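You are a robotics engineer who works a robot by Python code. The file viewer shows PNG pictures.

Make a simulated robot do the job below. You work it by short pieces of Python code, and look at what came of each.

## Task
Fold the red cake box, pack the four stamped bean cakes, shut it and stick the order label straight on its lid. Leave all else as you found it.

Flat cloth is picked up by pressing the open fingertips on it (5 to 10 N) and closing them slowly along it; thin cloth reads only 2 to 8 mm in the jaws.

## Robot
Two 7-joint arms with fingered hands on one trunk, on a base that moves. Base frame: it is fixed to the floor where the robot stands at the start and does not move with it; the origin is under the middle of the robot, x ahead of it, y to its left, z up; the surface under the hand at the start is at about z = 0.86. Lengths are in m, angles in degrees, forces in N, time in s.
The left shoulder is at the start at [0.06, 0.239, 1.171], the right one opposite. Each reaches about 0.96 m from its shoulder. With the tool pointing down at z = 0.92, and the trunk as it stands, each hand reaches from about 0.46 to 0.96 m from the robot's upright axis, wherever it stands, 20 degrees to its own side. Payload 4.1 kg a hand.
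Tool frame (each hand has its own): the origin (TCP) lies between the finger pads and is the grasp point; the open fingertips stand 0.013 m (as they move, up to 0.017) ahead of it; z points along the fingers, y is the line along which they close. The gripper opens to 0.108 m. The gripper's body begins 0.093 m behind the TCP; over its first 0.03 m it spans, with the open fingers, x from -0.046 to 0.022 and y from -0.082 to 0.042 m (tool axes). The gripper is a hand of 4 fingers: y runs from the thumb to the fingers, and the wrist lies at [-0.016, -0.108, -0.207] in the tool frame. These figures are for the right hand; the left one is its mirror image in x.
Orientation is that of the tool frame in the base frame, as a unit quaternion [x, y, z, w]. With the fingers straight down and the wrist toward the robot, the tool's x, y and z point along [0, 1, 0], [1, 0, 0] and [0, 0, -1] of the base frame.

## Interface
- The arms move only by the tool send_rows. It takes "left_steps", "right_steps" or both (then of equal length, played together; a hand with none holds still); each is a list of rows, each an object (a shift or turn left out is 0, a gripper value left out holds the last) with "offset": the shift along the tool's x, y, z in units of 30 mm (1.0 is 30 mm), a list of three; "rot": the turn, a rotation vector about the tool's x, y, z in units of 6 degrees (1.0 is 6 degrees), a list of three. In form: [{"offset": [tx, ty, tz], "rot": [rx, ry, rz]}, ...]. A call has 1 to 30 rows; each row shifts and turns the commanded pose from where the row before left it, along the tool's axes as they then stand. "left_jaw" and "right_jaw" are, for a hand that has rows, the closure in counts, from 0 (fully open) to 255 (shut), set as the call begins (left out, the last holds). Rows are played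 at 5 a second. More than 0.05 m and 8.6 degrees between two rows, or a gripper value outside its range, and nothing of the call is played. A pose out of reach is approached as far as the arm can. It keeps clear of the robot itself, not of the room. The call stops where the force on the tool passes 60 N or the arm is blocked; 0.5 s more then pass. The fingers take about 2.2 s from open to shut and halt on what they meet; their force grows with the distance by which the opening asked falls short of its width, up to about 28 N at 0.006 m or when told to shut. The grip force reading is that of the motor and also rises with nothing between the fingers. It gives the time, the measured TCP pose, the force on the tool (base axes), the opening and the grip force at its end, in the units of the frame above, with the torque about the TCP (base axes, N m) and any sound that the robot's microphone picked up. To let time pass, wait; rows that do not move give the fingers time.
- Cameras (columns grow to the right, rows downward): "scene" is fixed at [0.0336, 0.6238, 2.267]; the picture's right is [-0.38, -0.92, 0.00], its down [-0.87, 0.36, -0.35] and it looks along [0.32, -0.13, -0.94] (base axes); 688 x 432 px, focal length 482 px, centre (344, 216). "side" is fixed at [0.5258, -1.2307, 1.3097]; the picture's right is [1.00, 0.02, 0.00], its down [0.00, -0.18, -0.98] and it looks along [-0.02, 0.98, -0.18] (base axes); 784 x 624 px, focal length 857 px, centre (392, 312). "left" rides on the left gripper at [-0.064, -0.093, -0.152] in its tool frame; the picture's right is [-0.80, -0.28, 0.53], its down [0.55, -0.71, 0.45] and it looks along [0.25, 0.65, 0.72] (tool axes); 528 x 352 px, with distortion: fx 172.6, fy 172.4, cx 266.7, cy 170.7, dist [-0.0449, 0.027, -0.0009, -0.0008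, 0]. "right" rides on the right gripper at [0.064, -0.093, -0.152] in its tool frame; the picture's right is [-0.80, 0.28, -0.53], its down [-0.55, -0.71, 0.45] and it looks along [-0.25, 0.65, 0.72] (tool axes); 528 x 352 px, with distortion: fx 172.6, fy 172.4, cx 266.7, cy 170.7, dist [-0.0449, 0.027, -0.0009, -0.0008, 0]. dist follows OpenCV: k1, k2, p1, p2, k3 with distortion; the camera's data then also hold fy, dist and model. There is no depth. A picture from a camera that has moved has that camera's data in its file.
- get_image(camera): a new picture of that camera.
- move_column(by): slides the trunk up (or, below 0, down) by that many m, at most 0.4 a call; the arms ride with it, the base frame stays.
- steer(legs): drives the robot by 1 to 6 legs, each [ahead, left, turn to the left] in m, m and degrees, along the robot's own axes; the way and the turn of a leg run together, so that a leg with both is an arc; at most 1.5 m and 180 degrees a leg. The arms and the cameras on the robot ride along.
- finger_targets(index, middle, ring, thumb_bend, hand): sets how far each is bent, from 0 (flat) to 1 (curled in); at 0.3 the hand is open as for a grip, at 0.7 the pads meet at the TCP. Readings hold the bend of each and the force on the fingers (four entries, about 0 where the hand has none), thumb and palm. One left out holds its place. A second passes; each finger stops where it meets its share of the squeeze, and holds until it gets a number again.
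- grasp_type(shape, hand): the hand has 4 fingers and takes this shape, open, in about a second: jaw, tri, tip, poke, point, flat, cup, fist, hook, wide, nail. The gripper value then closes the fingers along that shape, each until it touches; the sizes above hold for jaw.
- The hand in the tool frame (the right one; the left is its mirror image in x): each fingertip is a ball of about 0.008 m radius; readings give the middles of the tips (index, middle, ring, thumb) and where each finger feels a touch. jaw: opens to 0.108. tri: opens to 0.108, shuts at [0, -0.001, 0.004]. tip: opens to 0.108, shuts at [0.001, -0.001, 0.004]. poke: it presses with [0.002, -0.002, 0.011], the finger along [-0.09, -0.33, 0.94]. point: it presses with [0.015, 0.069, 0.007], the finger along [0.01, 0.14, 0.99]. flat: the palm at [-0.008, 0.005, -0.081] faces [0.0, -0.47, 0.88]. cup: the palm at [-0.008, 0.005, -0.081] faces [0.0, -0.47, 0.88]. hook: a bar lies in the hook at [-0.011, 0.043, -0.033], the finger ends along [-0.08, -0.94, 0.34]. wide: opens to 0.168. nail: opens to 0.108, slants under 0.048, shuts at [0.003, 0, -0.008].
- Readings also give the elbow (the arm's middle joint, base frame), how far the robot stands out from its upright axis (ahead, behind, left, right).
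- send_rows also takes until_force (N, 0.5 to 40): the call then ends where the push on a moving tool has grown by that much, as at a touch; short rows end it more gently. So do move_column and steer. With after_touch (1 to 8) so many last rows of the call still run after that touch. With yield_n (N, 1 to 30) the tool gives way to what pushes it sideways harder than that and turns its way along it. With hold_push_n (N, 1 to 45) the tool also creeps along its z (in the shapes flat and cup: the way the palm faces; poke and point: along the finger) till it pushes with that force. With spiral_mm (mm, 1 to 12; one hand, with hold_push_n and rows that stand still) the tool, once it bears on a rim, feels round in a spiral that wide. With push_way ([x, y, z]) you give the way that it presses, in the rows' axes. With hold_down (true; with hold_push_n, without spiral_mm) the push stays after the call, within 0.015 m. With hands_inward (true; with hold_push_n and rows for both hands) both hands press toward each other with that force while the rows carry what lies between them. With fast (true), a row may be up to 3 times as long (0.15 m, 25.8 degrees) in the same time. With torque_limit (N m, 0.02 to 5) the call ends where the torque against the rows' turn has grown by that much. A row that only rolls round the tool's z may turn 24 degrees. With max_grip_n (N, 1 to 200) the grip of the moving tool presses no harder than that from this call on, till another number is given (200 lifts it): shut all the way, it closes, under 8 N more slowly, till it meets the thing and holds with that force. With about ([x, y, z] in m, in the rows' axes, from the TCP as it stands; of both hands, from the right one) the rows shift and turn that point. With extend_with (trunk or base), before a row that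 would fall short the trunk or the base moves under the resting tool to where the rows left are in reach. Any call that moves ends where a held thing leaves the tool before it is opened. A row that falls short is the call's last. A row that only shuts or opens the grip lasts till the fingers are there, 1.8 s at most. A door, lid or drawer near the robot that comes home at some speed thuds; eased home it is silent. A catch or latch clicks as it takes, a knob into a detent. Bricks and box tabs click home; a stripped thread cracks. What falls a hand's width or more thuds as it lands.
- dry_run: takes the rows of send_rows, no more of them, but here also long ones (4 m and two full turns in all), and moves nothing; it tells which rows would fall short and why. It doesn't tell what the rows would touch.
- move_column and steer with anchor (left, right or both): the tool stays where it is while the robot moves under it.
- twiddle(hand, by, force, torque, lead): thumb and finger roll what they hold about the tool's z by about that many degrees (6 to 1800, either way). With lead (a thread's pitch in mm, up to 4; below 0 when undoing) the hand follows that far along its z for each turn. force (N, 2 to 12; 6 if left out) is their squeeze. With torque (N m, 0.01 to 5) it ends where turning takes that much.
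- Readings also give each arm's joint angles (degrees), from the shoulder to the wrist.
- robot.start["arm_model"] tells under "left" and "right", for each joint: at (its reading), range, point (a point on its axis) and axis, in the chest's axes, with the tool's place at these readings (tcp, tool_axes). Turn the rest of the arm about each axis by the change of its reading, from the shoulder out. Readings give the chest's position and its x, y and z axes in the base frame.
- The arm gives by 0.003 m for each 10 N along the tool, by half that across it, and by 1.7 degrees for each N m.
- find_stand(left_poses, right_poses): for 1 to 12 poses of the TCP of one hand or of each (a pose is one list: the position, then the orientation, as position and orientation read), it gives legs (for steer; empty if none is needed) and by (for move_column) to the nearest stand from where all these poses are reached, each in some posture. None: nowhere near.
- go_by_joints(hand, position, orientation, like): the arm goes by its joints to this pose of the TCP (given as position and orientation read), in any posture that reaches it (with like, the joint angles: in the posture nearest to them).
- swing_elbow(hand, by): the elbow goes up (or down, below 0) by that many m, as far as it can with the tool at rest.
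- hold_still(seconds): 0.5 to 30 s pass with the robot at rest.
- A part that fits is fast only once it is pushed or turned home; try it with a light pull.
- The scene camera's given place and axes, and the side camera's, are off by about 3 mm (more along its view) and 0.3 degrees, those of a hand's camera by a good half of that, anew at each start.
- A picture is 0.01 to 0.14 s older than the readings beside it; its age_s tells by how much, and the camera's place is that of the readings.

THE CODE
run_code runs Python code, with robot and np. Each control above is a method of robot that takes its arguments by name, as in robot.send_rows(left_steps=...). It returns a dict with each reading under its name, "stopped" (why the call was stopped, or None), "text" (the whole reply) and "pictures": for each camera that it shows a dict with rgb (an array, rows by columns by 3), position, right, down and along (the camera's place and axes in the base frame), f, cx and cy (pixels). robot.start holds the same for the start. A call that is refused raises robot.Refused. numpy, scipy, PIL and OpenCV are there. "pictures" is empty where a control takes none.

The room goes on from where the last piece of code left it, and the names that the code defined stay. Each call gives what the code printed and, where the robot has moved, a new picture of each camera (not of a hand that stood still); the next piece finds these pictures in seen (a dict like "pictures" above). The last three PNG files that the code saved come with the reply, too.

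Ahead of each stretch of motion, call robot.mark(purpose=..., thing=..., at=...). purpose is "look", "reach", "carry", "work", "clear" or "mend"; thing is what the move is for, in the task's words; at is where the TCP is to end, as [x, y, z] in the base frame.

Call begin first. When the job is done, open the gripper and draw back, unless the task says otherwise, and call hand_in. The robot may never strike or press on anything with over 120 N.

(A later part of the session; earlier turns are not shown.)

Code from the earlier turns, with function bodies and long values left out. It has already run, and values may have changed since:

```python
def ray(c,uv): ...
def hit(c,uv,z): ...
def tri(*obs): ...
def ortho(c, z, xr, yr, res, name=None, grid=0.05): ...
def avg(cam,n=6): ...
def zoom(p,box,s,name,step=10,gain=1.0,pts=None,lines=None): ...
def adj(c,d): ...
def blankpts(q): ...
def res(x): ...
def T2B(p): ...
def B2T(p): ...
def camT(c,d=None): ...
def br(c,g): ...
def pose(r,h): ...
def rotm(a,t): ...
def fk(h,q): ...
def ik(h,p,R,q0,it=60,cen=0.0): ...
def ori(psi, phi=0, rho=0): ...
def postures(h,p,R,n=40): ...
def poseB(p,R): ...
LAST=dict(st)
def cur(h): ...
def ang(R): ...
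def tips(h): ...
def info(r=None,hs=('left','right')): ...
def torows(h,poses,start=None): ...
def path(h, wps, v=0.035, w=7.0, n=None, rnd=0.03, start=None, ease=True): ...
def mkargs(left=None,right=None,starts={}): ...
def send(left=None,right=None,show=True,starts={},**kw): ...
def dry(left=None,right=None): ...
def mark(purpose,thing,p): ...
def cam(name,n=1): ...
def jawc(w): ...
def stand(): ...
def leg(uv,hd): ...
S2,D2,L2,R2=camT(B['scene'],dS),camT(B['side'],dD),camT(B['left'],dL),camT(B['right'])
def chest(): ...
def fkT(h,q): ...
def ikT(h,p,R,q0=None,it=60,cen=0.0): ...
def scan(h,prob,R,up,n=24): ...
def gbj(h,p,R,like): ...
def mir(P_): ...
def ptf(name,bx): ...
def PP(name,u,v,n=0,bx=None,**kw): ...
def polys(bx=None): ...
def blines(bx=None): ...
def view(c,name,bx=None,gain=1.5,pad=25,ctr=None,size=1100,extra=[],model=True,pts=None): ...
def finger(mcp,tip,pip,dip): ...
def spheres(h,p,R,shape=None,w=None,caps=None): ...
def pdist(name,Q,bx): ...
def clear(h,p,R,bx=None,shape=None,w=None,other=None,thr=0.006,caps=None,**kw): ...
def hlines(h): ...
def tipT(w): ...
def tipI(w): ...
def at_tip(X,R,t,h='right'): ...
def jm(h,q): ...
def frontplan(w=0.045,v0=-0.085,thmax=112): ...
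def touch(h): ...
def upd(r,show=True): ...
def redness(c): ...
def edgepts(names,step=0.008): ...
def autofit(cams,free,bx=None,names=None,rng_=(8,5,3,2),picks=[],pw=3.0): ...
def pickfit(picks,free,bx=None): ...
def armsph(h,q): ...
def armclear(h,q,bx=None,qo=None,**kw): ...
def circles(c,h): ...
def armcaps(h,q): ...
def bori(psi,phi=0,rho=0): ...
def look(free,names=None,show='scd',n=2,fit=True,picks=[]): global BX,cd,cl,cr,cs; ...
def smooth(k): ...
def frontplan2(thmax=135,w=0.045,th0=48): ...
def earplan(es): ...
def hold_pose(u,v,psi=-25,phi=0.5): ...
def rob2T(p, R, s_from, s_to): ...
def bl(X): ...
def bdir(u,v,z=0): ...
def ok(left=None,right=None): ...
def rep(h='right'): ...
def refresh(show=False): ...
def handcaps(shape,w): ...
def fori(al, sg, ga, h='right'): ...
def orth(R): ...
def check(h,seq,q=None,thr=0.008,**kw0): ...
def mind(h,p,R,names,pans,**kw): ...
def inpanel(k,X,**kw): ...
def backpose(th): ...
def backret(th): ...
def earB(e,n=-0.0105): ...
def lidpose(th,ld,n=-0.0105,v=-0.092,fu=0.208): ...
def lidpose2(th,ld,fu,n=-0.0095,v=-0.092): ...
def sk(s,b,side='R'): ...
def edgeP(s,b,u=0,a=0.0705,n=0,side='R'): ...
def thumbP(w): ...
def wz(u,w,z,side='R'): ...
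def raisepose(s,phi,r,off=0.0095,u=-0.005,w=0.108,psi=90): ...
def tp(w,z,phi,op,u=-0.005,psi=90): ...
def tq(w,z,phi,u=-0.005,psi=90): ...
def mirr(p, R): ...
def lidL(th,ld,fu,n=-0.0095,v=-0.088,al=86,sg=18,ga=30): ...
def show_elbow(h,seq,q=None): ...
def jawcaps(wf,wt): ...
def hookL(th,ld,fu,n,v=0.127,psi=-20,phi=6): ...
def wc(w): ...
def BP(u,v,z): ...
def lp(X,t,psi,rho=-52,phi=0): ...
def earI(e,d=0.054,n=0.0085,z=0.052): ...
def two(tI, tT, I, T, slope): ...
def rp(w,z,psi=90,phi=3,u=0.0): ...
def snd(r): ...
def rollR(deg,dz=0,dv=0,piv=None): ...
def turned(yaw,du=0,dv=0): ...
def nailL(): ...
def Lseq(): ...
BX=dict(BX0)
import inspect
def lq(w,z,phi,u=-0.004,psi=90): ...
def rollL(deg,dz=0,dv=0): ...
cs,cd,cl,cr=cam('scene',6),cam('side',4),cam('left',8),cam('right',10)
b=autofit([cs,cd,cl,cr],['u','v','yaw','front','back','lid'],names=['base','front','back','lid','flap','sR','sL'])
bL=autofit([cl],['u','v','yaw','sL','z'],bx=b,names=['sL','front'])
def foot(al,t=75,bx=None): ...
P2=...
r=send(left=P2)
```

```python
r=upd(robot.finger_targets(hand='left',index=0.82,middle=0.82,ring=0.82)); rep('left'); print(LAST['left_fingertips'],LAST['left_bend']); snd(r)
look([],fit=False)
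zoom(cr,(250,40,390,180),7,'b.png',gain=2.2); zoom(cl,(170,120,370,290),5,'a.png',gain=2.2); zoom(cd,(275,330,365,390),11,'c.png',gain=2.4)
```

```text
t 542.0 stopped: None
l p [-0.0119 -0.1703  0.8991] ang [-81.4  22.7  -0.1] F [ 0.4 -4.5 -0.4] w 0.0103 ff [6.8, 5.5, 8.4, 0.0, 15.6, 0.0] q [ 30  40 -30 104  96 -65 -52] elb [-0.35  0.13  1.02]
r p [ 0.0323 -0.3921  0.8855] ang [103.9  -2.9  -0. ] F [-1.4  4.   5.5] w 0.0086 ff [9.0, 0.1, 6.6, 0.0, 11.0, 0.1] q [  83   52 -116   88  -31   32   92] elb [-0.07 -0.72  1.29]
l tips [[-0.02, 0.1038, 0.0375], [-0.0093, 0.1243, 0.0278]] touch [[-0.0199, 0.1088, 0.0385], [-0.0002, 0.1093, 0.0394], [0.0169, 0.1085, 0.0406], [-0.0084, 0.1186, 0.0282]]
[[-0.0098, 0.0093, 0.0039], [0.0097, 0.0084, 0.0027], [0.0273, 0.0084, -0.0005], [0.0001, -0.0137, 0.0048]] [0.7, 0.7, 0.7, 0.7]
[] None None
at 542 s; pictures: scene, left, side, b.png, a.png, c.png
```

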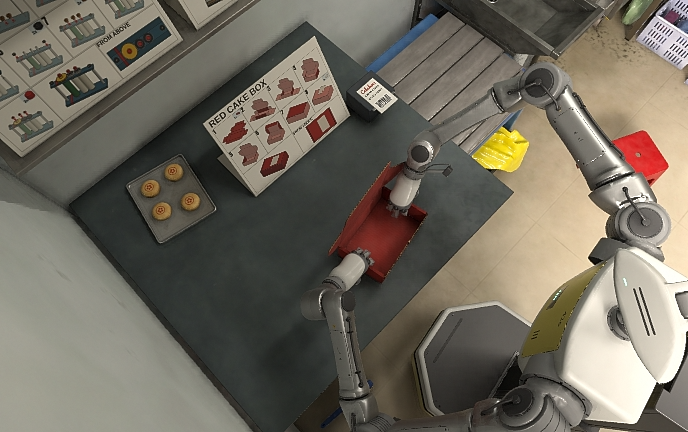

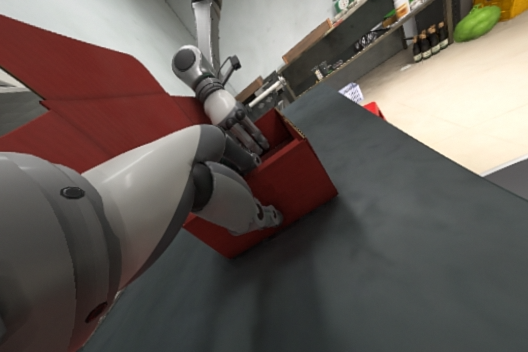

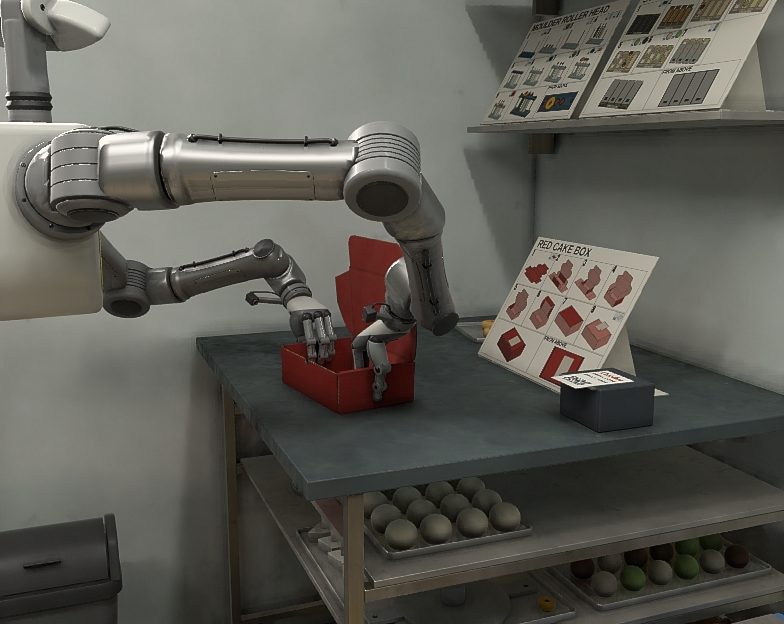

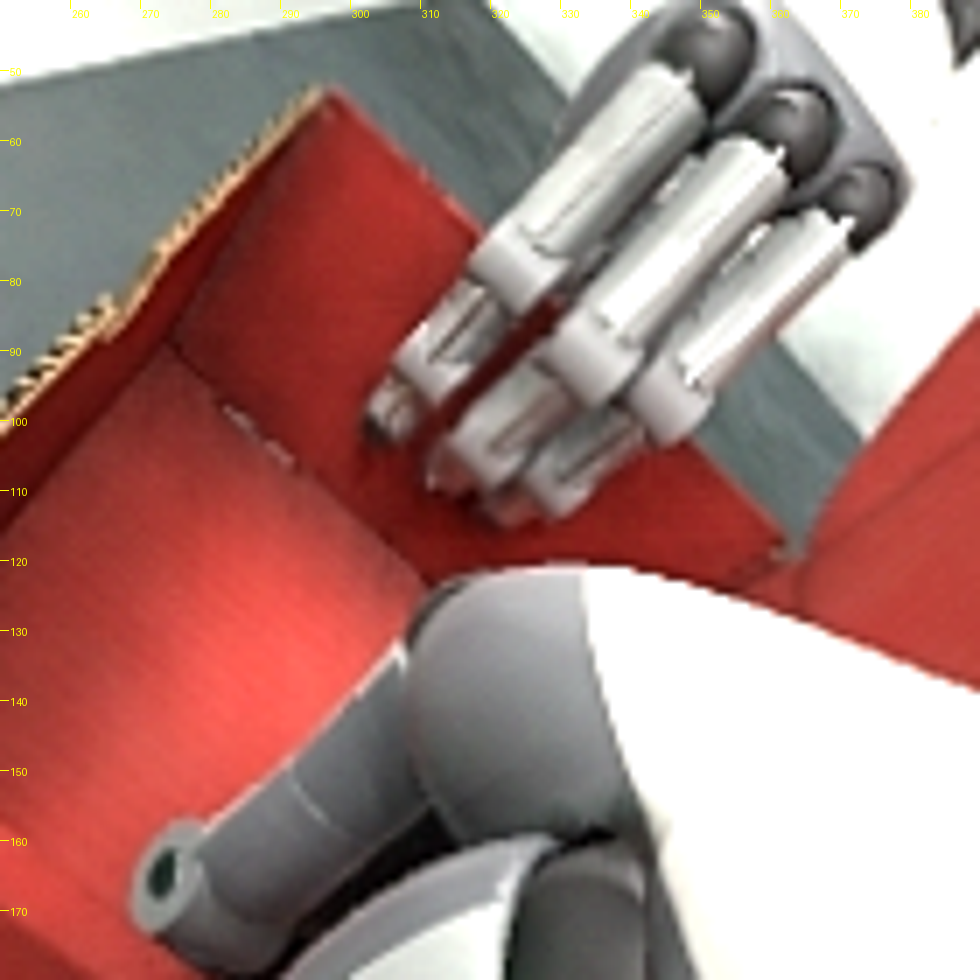

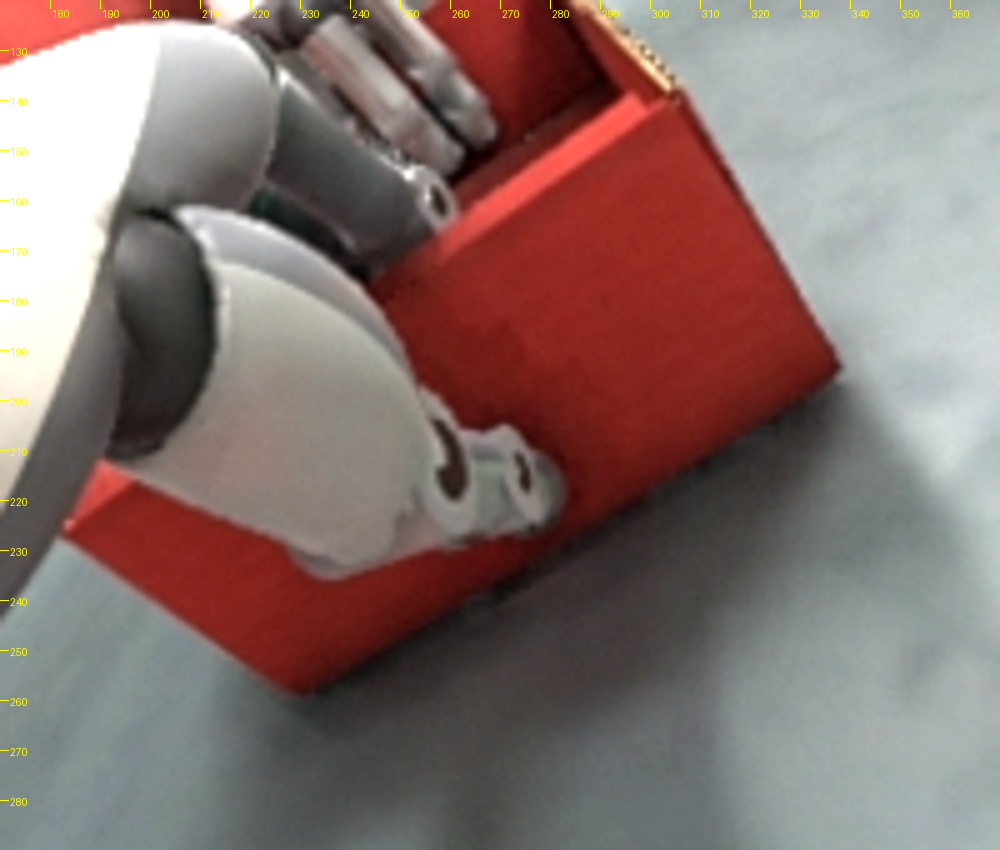

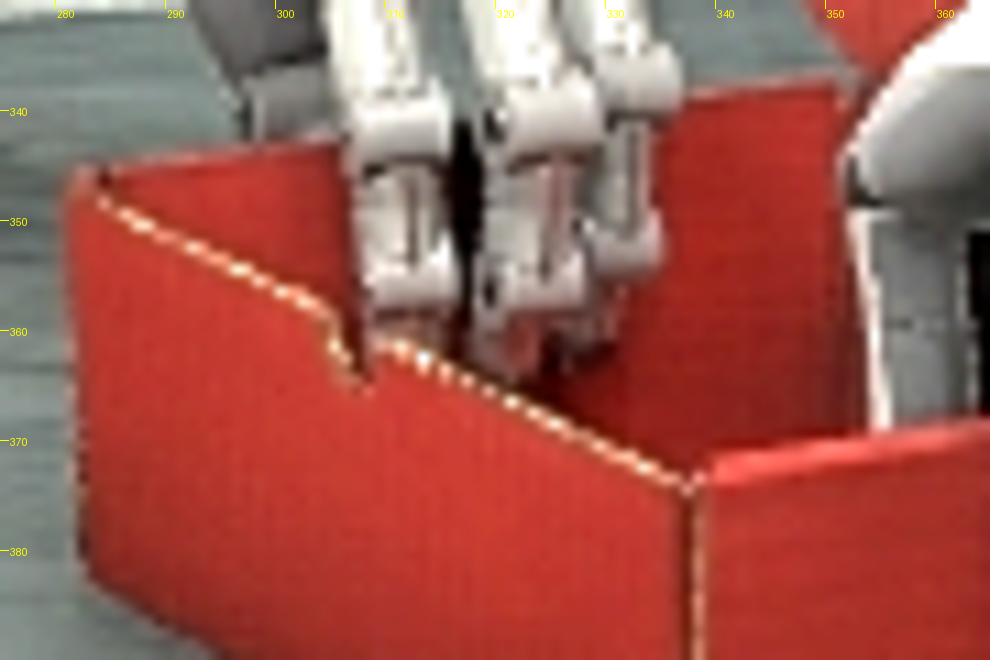

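```python
P2=[rollL(-a,dz=-d,dv=-v) for a,d,v in zip((2,4,6,8,10,12,14,16,18,20),(0.001,0.002,0.003,0.004,0.0048,0.0055,0.006,0.0065,0.007,0.0072),np.linspace(0.0003,0.002,10))]
r=send(left=P2); rep('left'); print(LAST['left_fingertips'],LAST['left_bend']); snd(r)
look([],fit=False)
zoom(cr,(250,40,390,180),7,'b.png',gain=2.2); zoom(cl,(170,120,370,290),5,'a.png',gain=2.2); zoom(cd,(275,330,365,390),11,'c.png',gain=2.4)
```

```text
t 544.2 stopped: None
  > left joints allow a turn about the tool's z of: [170.0, -140.0]
l p [-0.0115 -0.1738  0.8925] ang [-81.3   3.1  -0.5] F [-2.3 -0.6  8.3] w 0.0078 ff [5.3, 4.4, 6.0, 0.0, 15.2, 0.0] q [ 38  40 -41 108  80 -72 -35] elb [-0.31  0.13  1.05]
r p [ 0.0321 -0.3921  0.8855] ang [103.9  -2.9  -0. ] F [0.1 3.4 4.4] w 0.0086 ff [8.6, 0.1, 6.0, 0.1, 11.2, 0.0] q [  83   51 -116   87  -31   32   92] elb [-0.07 -0.72  1.29]
l tips [[-0.0193, 0.1039, 0.029], [-0.0096, 0.126, 0.025]] touch [[-0.0191, 0.1093, 0.0304], [-0.0006, 0.1099, 0.0312], [0.0169, 0.1091, 0.034], [-0.0096, 0.1187, 0.0248]]
[[-0.009, 0.0064, 0.0023], [0.01, 0.0059, 0.0007], [0.0269, 0.0052, -0.0028], [-0.0001, -0.0162, 0.005]] [0.71, 0.71, 0.71, 0.7]
[] None None
at 544 s; pictures: scene, left, side, b.png, a.png, c.png
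```

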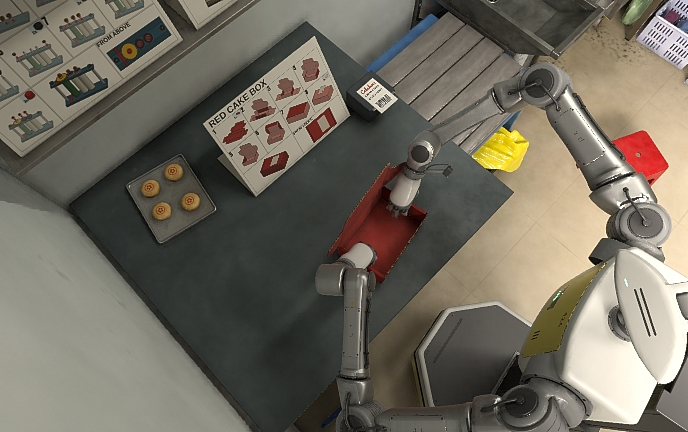

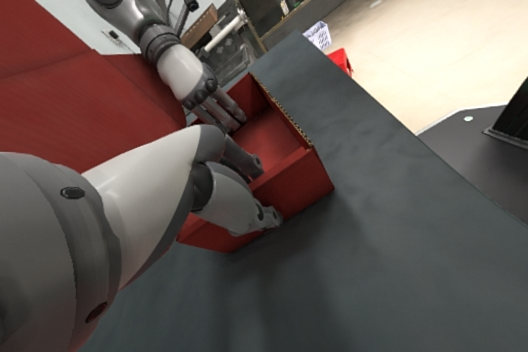

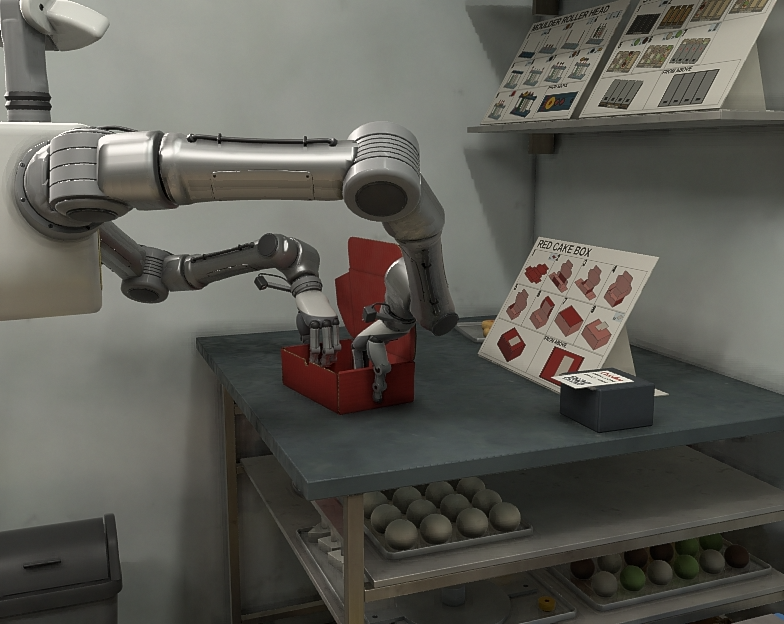

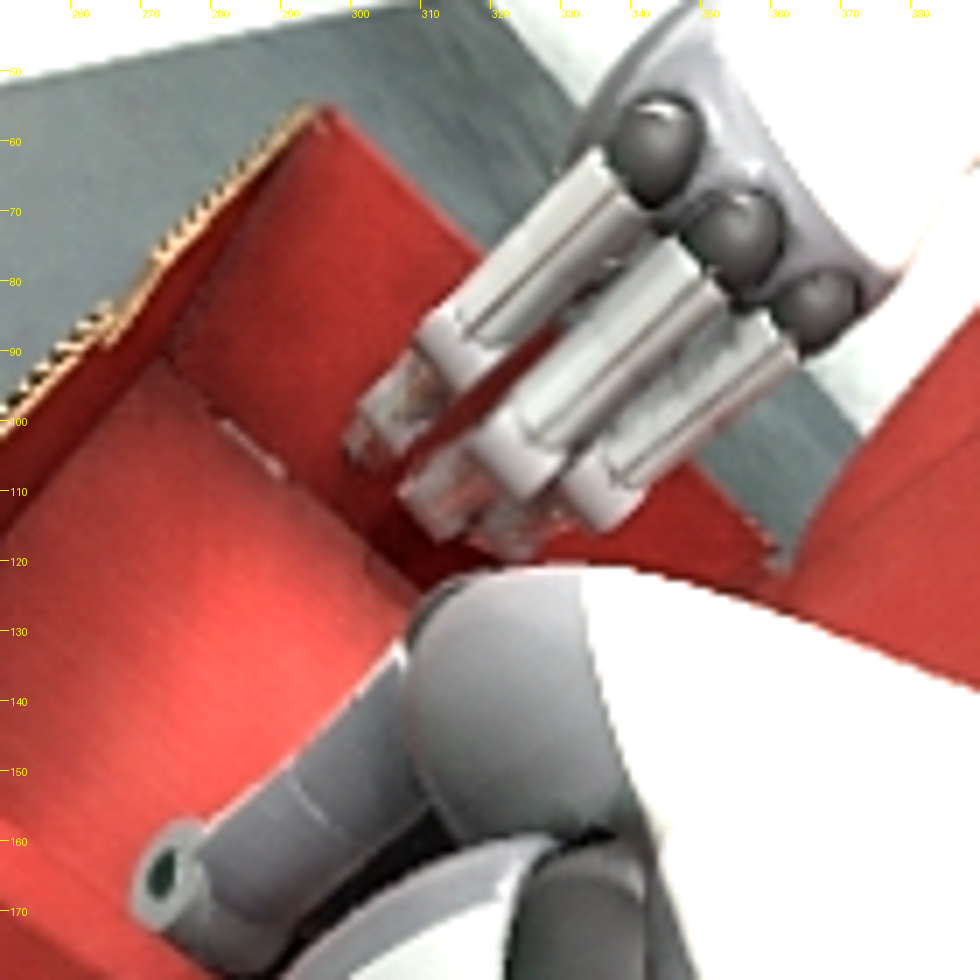

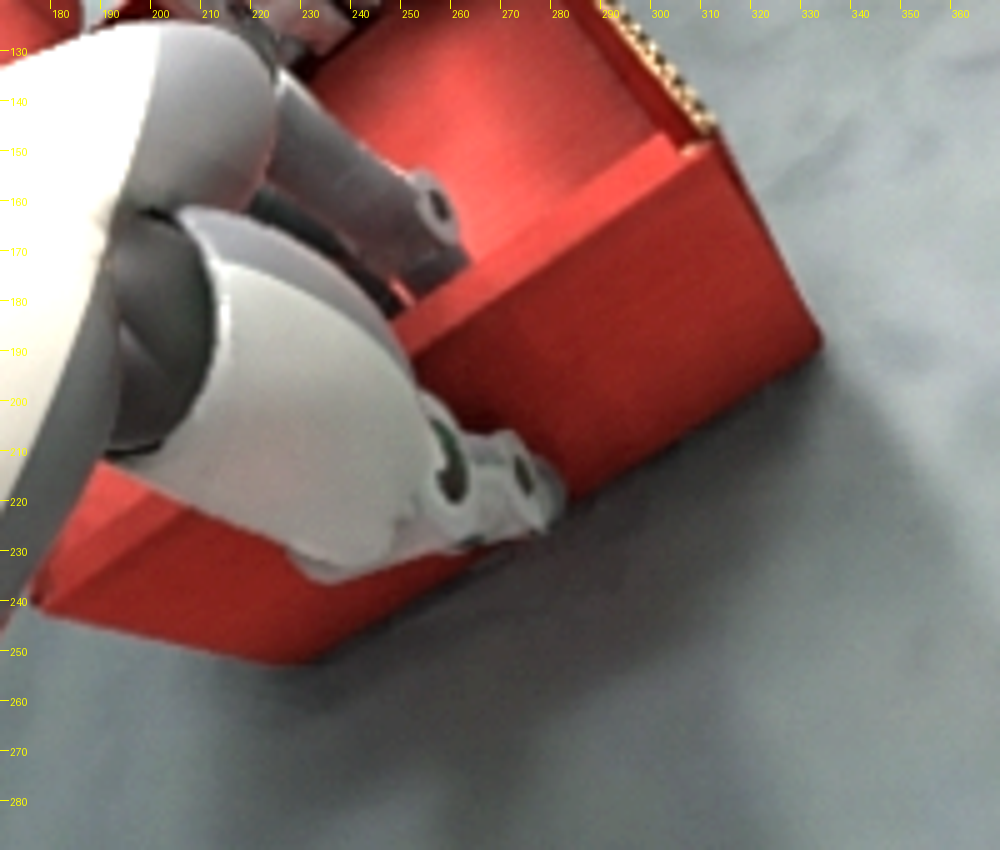

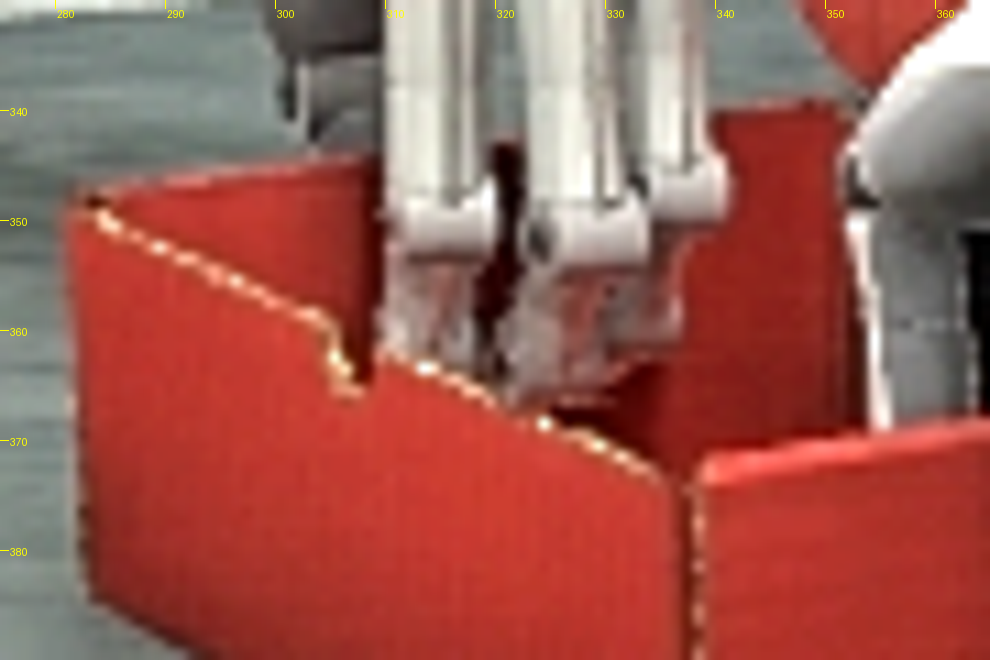

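```python
print([l for l in r['text'].split('\n') if 'heard' in l.lower()])
P2=[rollL(-a,dz=-d,dv=-0.0005) for a,d in zip((1.5,3,4.5,6,7.5,9),(0.0007,0.0014,0.002,0.0026,0.0032,0.0036))]
r=send(left=P2); rep('left'); print(LAST['left_fingertips'],LAST['left_bend']); snd(r)
look([],fit=False)
zoom(cr,(250,40,390,180),7,'b.png',gain=2.2); zoom(cl,(170,120,370,290),5,'a.png',gain=2.2); zoom(cd,(275,330,365,390),11,'c.png',gain=2.4)
```

```text
[]
t 545.6 stopped: None
  > left joints allow a turn about the tool's z of: [170.0, -140.0]
  > heard: click, click
l p [-0.0107 -0.1758  0.8893] ang [-80.8  -6.1  -0.5] F [-2.6 -0.6 17.1] w 0.0075 ff [4.8, 4.5, 6.2, 0.0, 16.1, 0.0] q [ 43  39 -46 108  74 -76 -28] elb [-0.28  0.11  1.06]
r p [ 0.0321 -0.3922  0.8855] ang [103.9  -2.9  -0. ] F [0.5 4.9 4.7] w 0.0086 ff [8.9, 0.0, 6.0, 0.0, 10.9, 0.0] q [  83   51 -116   87  -31   32   92] elb [-0.07 -0.72  1.29]
l tips [[-0.0176, 0.1037, 0.0267], [-0.0095, 0.1238, 0.0238]] touch [[-0.0183, 0.1101, 0.0259], [0.0003, 0.1086, 0.0279], [0.0181, 0.1086, 0.0312], [-0.009, 0.1186, 0.0238]]
[[-0.0078, 0.0045, 0.0006], [0.0117, 0.0043, -0.0009], [0.0266, 0.0027, -0.0042], [-0.0002, -0.0154, 0.0056]] [0.72, 0.72, 0.72, 0.7]
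['heard: click, click'] None None
at 546 s; pictures: scene, left, side, b.png, a.png, c.png
```

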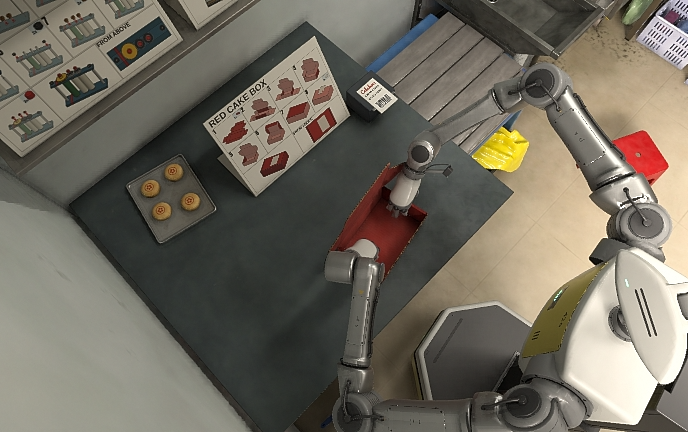

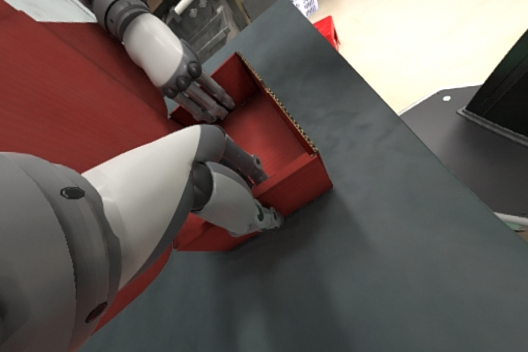

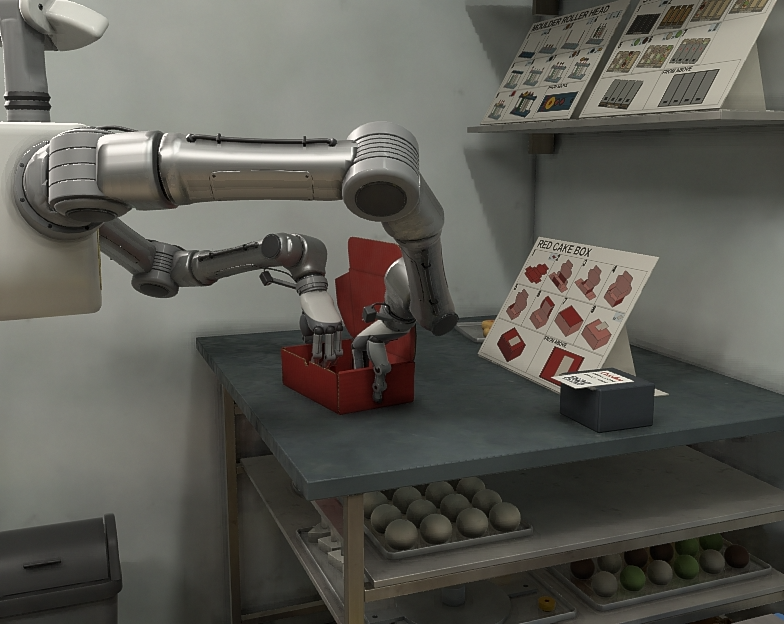

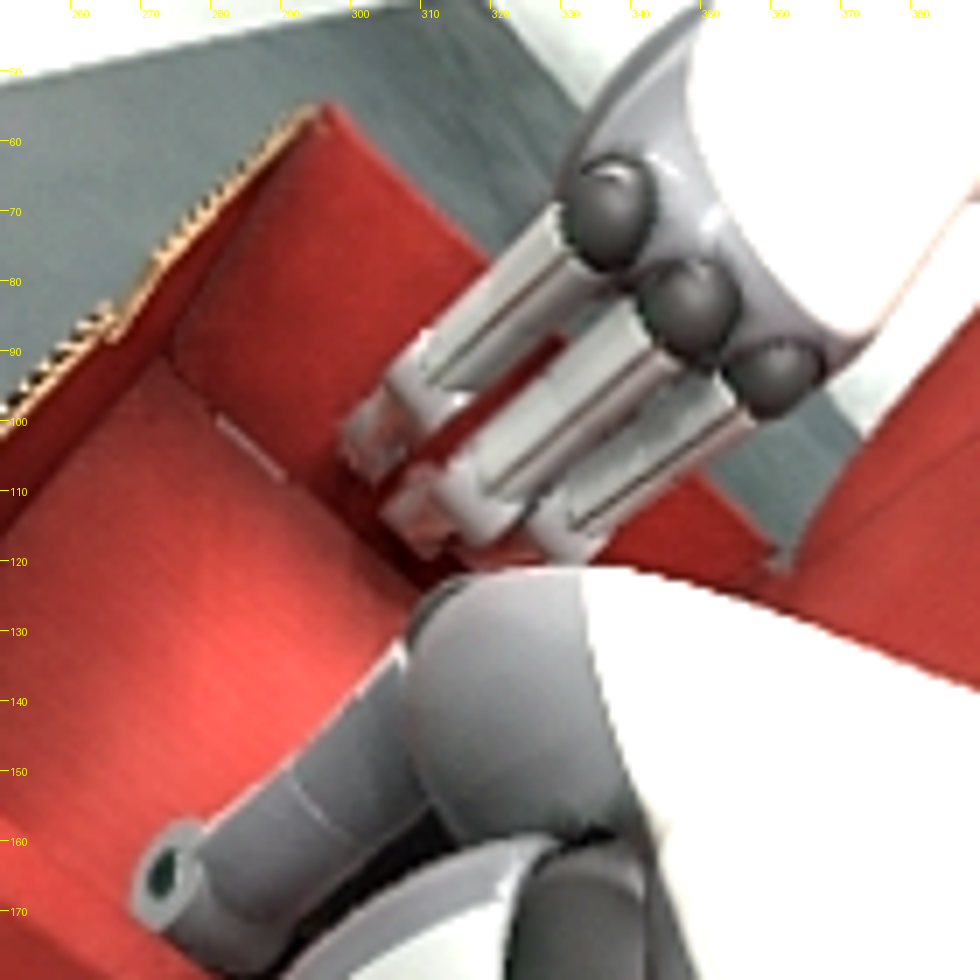

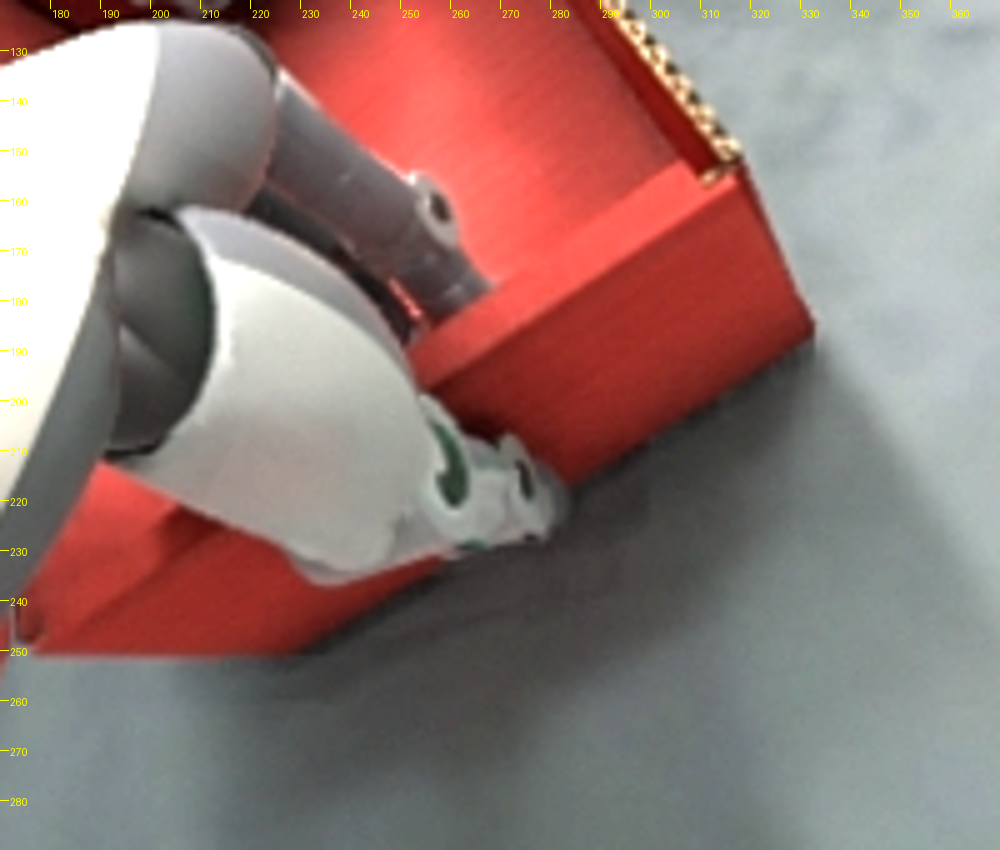

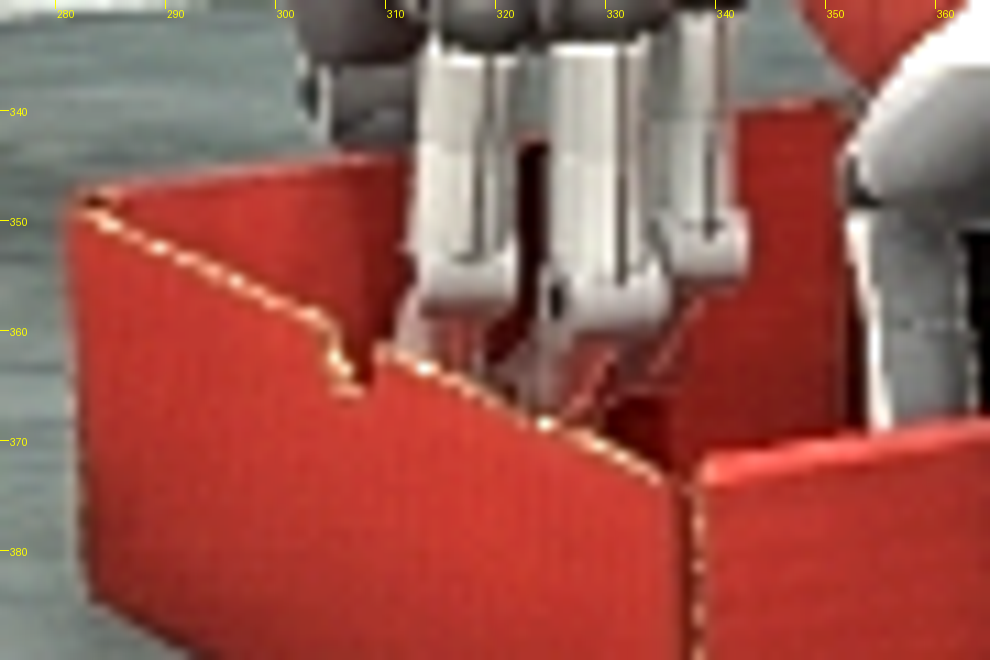

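```python
BX.update(sL=90,tL=90,iL=90,eFL=90,eBL=90)
cs,cd,cl,cr=cam('scene',6),cam('side',8),cam('left',6),cam('right',4)
zoom(cd,(180,330,560,624),3,'a.png',gain=2.6,step=20)
zoom(cs,(280,230,688,432),3,'b.png',gain=1.4,step=20)
zoom(cl,(328,0,528,260),4,'c.png',gain=1.3,step=20)
print(robot.start['arm_model']['left'])
print({k:v for k,v in LAST.items() if 'left' not in k and 'right' not in k and k not in('text','pictures')})
```

```text
{'at': [-26.7, 75.56, 52.44, 133.21, 82.92, -83.76, 25.8], 'range': [[-66.0, 170.0], [-23.0, 147.0], [-147.0, 147.0], [2.0, 144.0], [-164.0, 164.0], [-115.0, 115.0], [-172.0, 172.0]], 'point': [[0.0666, 0.1634, 0.0008], [0.0569, 0.2363, 0.0031], [0.0299, 0.3457, -0.0193], [-0.0064, 0.6104, -0.0576], [0.0886, 0.5929, -0.0046], [0.2858, 0.554, 0.1148], [0.3191, 0.5542, 0.071]], 'axis': [[0.0009, -0.9548, -0.2973], [0.8946, 0.1336, -0.4264], [0.2351, -0.9522, 0.1949], [0.4776, -0.0615, -0.8764], [-0.7779, 0.4341, -0.4543], [-0.3464, -0.8995, -0.2663], [-0.6057, -0.0023, 0.7957]], 'slides': [False, False, False, False, False, False, False], 'tcp': [0.395, 0.5384, -0.0917], 'tool_axes': [[0.0, 1.0, 0.0029], [1.0, -0.0001, 0.0048], [0.0048, 0.0029, -1.0]]}
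{'stopped': None, 'time_s': 545.6, 'robot x, y, heading': [-0.0938, 0.0682, 31.4], 'stands out': [0.66, 0.289, 0.505, 0.517], 'chest position': [-0.0925, 0.0698, 1.2637], 'chest axes': [[0.8557, 0.5175, -0.0025], [-0.5175, 0.8557, -0.0002], [0.002, 0.0014, 1.0]], 'arm_model': {'left': {'at': [-26.7, 75.56, 52.44, 133.21, 82.92, -83.76, 25.8], 'range': [[-66.0, 170.0], [-23.0, 147.0], [-147.0, 147.0], [2.0, 144.0], [-164.0, 164.0], [-115.0, 115.0], [-172.0, 172.0]], 'point': [[0.0666, 0.1634, 0.0008], [0.0569, 0.2363, 0.0031], [0.0299, 0.3457, -0.0193], [-0.0064, 0.6104, -0.0576], [0.0886, 0.5929, -0.0046], [0.2858, 0.554, 0.1148], [0.3191, 0.5542, 0.071]], 'axis': [[0.0009, -0.9548, -0.2973], [0.8946, 0.1336, -0.4264], [0.2351, -0.9522, 0.1949], [0.4776, -0.0615, -0.8764], [-0.7779, 0.4341, -0.4543], [-0.3464, -0.8995, -0.2663], [-0.6057, -0.0023, 0.7957]], 'slides': [False, False, False, False, False, False, False], 'tcp': [0.395, 0.5384, -0.0917], 'tool_axes': [[0.0, 1.0, 0.0029], [1.0, -0.0001, 0.0048], [0.0048, 0.0029, -1.0]]}, 'right': {'at': [101.59, 42.69, -61.59, 101.03, -106.18, 96.55, -102.39], 'range': [[-66.0, 170.0], [-23.0, 147.0], [-147.0, 147.0], [2.0, 144.0], [-164.0, 164.0], [-115.0, 115.0], [-172.0, 172.0]], 'point': [[0.0666, -0.1679, 0.0002], [0.0879, -0.2338, 0.0251], [0.1893, -0.275, 0.0598], [0.4347, -0.342, 0.1498], [0.4744, -0.2451, 0.1844], [0.4463, -0.0133, 0.1959], [0.4796, -0.0132, 0.1521]], 'axis': [[-0.0008, -0.9559, 0.2937], [0.2035, -0.2877, -0.9358], [0.8834, -0.3582, 0.3023], [-0.3799, -0.1695, 0.9094], [0.1005, 0.9697, 0.2227], [-0.7773, 0.2162, -0.5908], [0.6056, 0.0024, -0.7958]], 'slides': [False, False, False, False, False, False, False], 'tcp': [0.5554, 0.0035, -0.0105], 'tool_axes': [[-0.0001, 1.0, 0.003], [1.0, 0.0001, 0.0047],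 [0.0047, 0.003, -1.0]]}}, 'taken': '', 'heard': 'click, click'}
at 546 s; pictures: a.png, b.png, c.png
```

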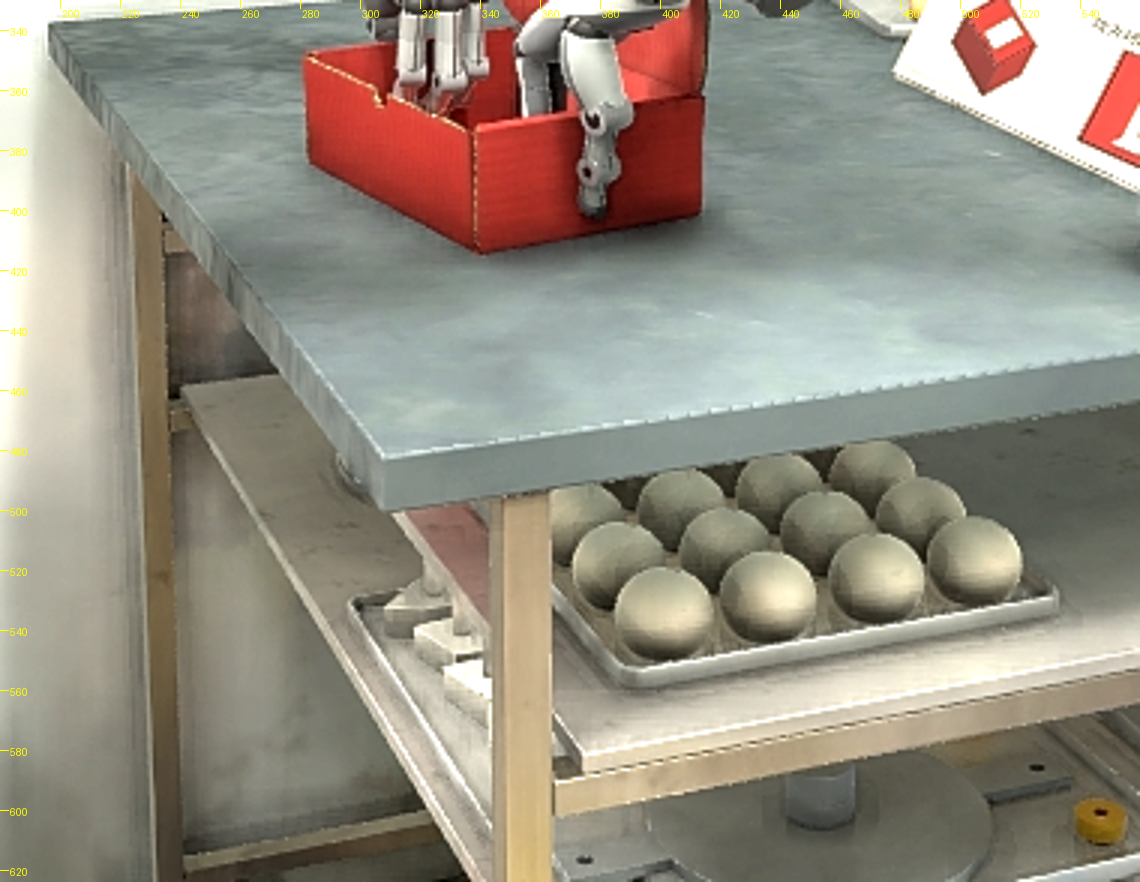

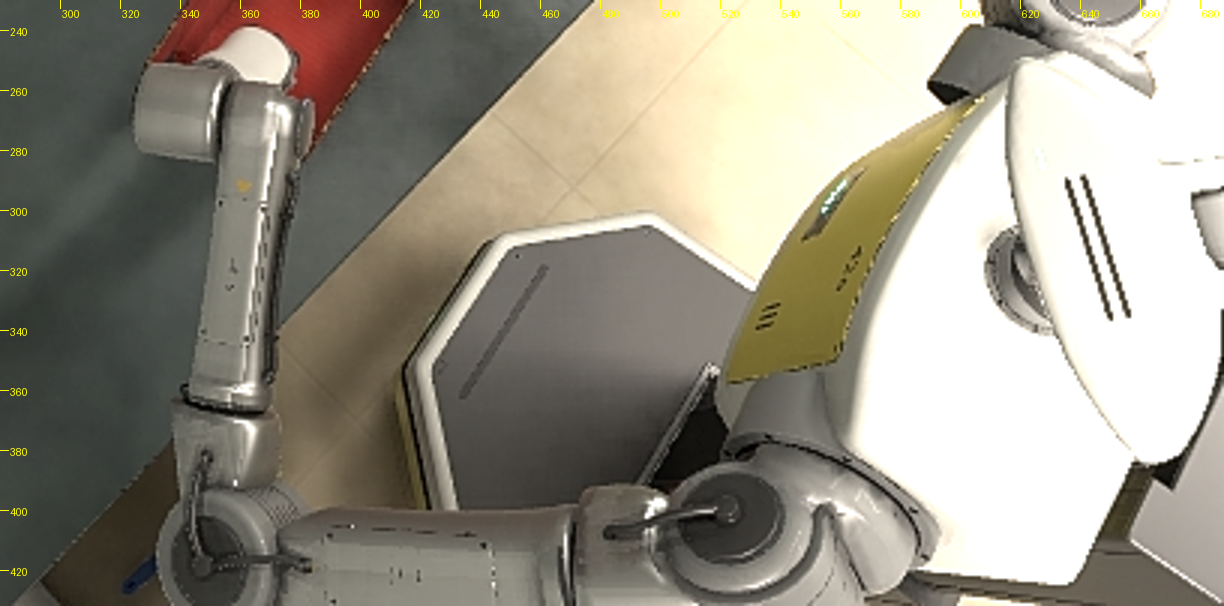

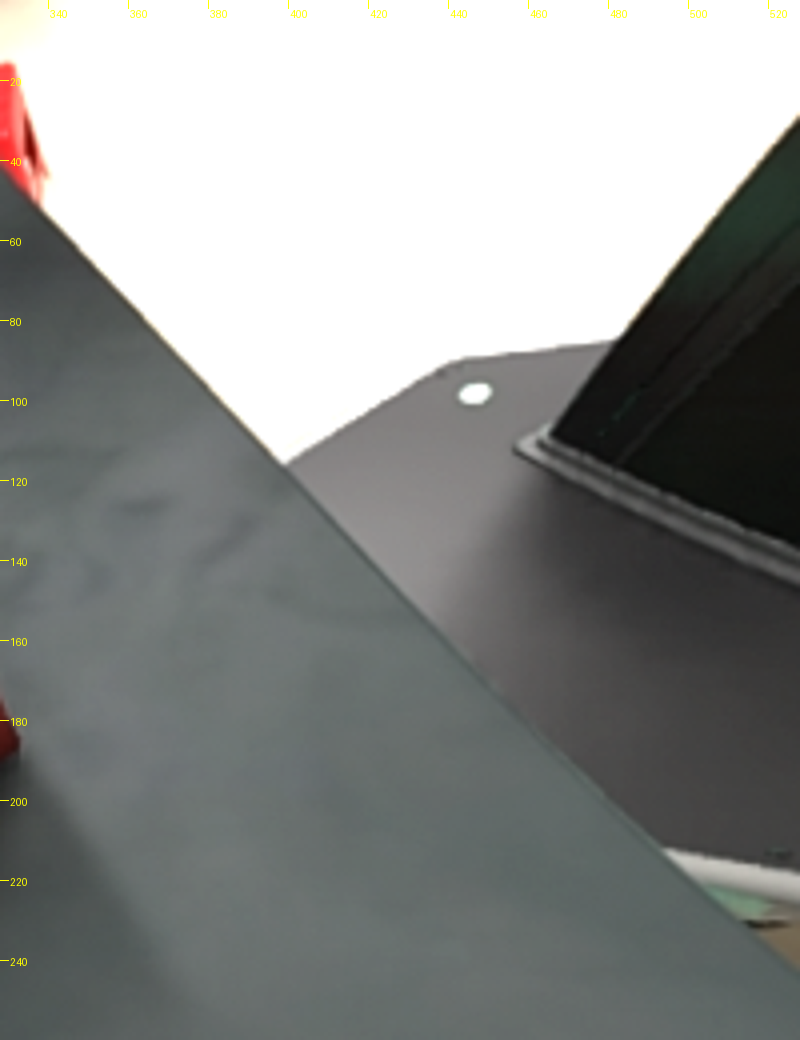

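```python
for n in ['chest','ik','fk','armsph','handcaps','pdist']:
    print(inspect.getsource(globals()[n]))
print(stand())
X,e=tri((cs,(517,352)),(cl,(457,111))); print('column foot',X.round(3),e)
s,hd=stand(); Rz=rotm([0,0,1],np.radians(hd)); loc=lambda X:(Rz.T@(X-[*s,0])).round(3)
print(loc(X))
for px in [(497,301),(446,309),(416,352)]:
    for z in (0.2,0.25,0.3,X[2]): print(px,round(z,2),loc(hit(cs,px,z)))
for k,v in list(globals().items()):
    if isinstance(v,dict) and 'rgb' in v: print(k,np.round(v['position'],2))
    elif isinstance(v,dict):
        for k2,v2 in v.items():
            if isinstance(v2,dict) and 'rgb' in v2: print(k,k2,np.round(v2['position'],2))
```

```text
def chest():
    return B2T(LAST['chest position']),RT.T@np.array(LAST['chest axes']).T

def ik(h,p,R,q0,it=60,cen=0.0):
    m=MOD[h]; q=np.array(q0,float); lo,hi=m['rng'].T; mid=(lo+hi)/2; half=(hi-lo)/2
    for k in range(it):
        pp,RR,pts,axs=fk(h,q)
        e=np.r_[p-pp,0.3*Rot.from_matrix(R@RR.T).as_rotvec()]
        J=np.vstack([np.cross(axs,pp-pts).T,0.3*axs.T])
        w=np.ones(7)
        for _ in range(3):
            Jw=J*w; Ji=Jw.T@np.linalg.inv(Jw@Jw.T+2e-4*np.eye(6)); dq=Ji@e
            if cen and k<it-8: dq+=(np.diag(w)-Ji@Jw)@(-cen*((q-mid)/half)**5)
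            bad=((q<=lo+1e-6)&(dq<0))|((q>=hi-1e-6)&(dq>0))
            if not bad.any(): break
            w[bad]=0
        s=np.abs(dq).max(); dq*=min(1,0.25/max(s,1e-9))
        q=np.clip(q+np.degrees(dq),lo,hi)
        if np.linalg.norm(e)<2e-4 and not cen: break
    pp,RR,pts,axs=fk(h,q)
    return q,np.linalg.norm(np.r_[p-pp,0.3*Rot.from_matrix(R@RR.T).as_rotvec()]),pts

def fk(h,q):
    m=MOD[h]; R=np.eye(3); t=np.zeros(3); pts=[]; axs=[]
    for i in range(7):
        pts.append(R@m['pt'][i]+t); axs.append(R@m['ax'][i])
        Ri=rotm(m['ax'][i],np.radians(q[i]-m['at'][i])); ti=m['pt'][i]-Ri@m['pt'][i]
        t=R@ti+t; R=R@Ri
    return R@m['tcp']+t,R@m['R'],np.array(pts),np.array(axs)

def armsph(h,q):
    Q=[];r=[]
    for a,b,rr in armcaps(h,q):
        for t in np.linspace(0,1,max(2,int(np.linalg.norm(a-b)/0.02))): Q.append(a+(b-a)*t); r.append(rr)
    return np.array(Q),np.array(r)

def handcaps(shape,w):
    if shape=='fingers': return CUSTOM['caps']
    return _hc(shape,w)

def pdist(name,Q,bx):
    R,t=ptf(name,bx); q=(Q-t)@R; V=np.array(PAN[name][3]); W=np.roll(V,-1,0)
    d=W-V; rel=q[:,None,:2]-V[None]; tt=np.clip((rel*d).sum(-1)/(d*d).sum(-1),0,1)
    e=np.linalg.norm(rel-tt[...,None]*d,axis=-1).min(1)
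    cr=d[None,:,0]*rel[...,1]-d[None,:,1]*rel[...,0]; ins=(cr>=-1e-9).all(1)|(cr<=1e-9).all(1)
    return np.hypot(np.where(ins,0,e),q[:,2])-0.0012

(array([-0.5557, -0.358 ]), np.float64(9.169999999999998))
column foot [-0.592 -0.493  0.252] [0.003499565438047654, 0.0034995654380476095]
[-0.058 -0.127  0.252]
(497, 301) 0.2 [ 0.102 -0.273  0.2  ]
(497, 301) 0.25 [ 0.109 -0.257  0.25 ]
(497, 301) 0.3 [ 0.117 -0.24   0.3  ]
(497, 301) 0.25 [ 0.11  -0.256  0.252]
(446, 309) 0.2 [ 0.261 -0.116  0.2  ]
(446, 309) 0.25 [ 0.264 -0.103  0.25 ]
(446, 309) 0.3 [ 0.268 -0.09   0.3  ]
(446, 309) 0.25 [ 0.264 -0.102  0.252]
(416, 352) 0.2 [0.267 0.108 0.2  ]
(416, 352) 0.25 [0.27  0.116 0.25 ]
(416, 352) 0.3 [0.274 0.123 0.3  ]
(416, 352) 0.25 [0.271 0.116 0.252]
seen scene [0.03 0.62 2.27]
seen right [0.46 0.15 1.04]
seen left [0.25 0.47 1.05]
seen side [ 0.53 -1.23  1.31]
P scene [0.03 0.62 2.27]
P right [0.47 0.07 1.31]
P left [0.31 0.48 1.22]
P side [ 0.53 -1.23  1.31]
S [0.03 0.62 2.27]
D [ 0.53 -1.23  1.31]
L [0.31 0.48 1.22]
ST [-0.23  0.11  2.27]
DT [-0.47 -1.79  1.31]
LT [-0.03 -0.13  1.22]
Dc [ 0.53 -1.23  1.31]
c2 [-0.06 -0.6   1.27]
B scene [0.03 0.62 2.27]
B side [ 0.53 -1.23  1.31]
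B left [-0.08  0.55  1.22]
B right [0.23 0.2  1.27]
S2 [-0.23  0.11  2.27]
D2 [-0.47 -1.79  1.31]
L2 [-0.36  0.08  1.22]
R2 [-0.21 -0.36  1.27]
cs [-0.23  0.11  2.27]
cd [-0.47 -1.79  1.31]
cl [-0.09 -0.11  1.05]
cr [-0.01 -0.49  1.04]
at 546 s; pictures: none, as the robot has not moved
```

```python
def seg(a,b,n=30): return np.linspace(a,b,n)
Ls=[seg([u,-0.65,0],[u,0.3,0]) for u in (-0.174,-0.07,0.03)]+[seg([-0.3,v,0],[0.1,v,0]) for v in (0.0,-0.27,-0.55)]
zoom(L2,(200,0,528,352),3,'a.png',gain=1.5,lines=Ls,step=20)
zoom(R2,(0,0,528,352),2,'b.png',gain=1.5,lines=Ls,step=20)
```

```text
at 546 s; pictures: a.png, b.png
```

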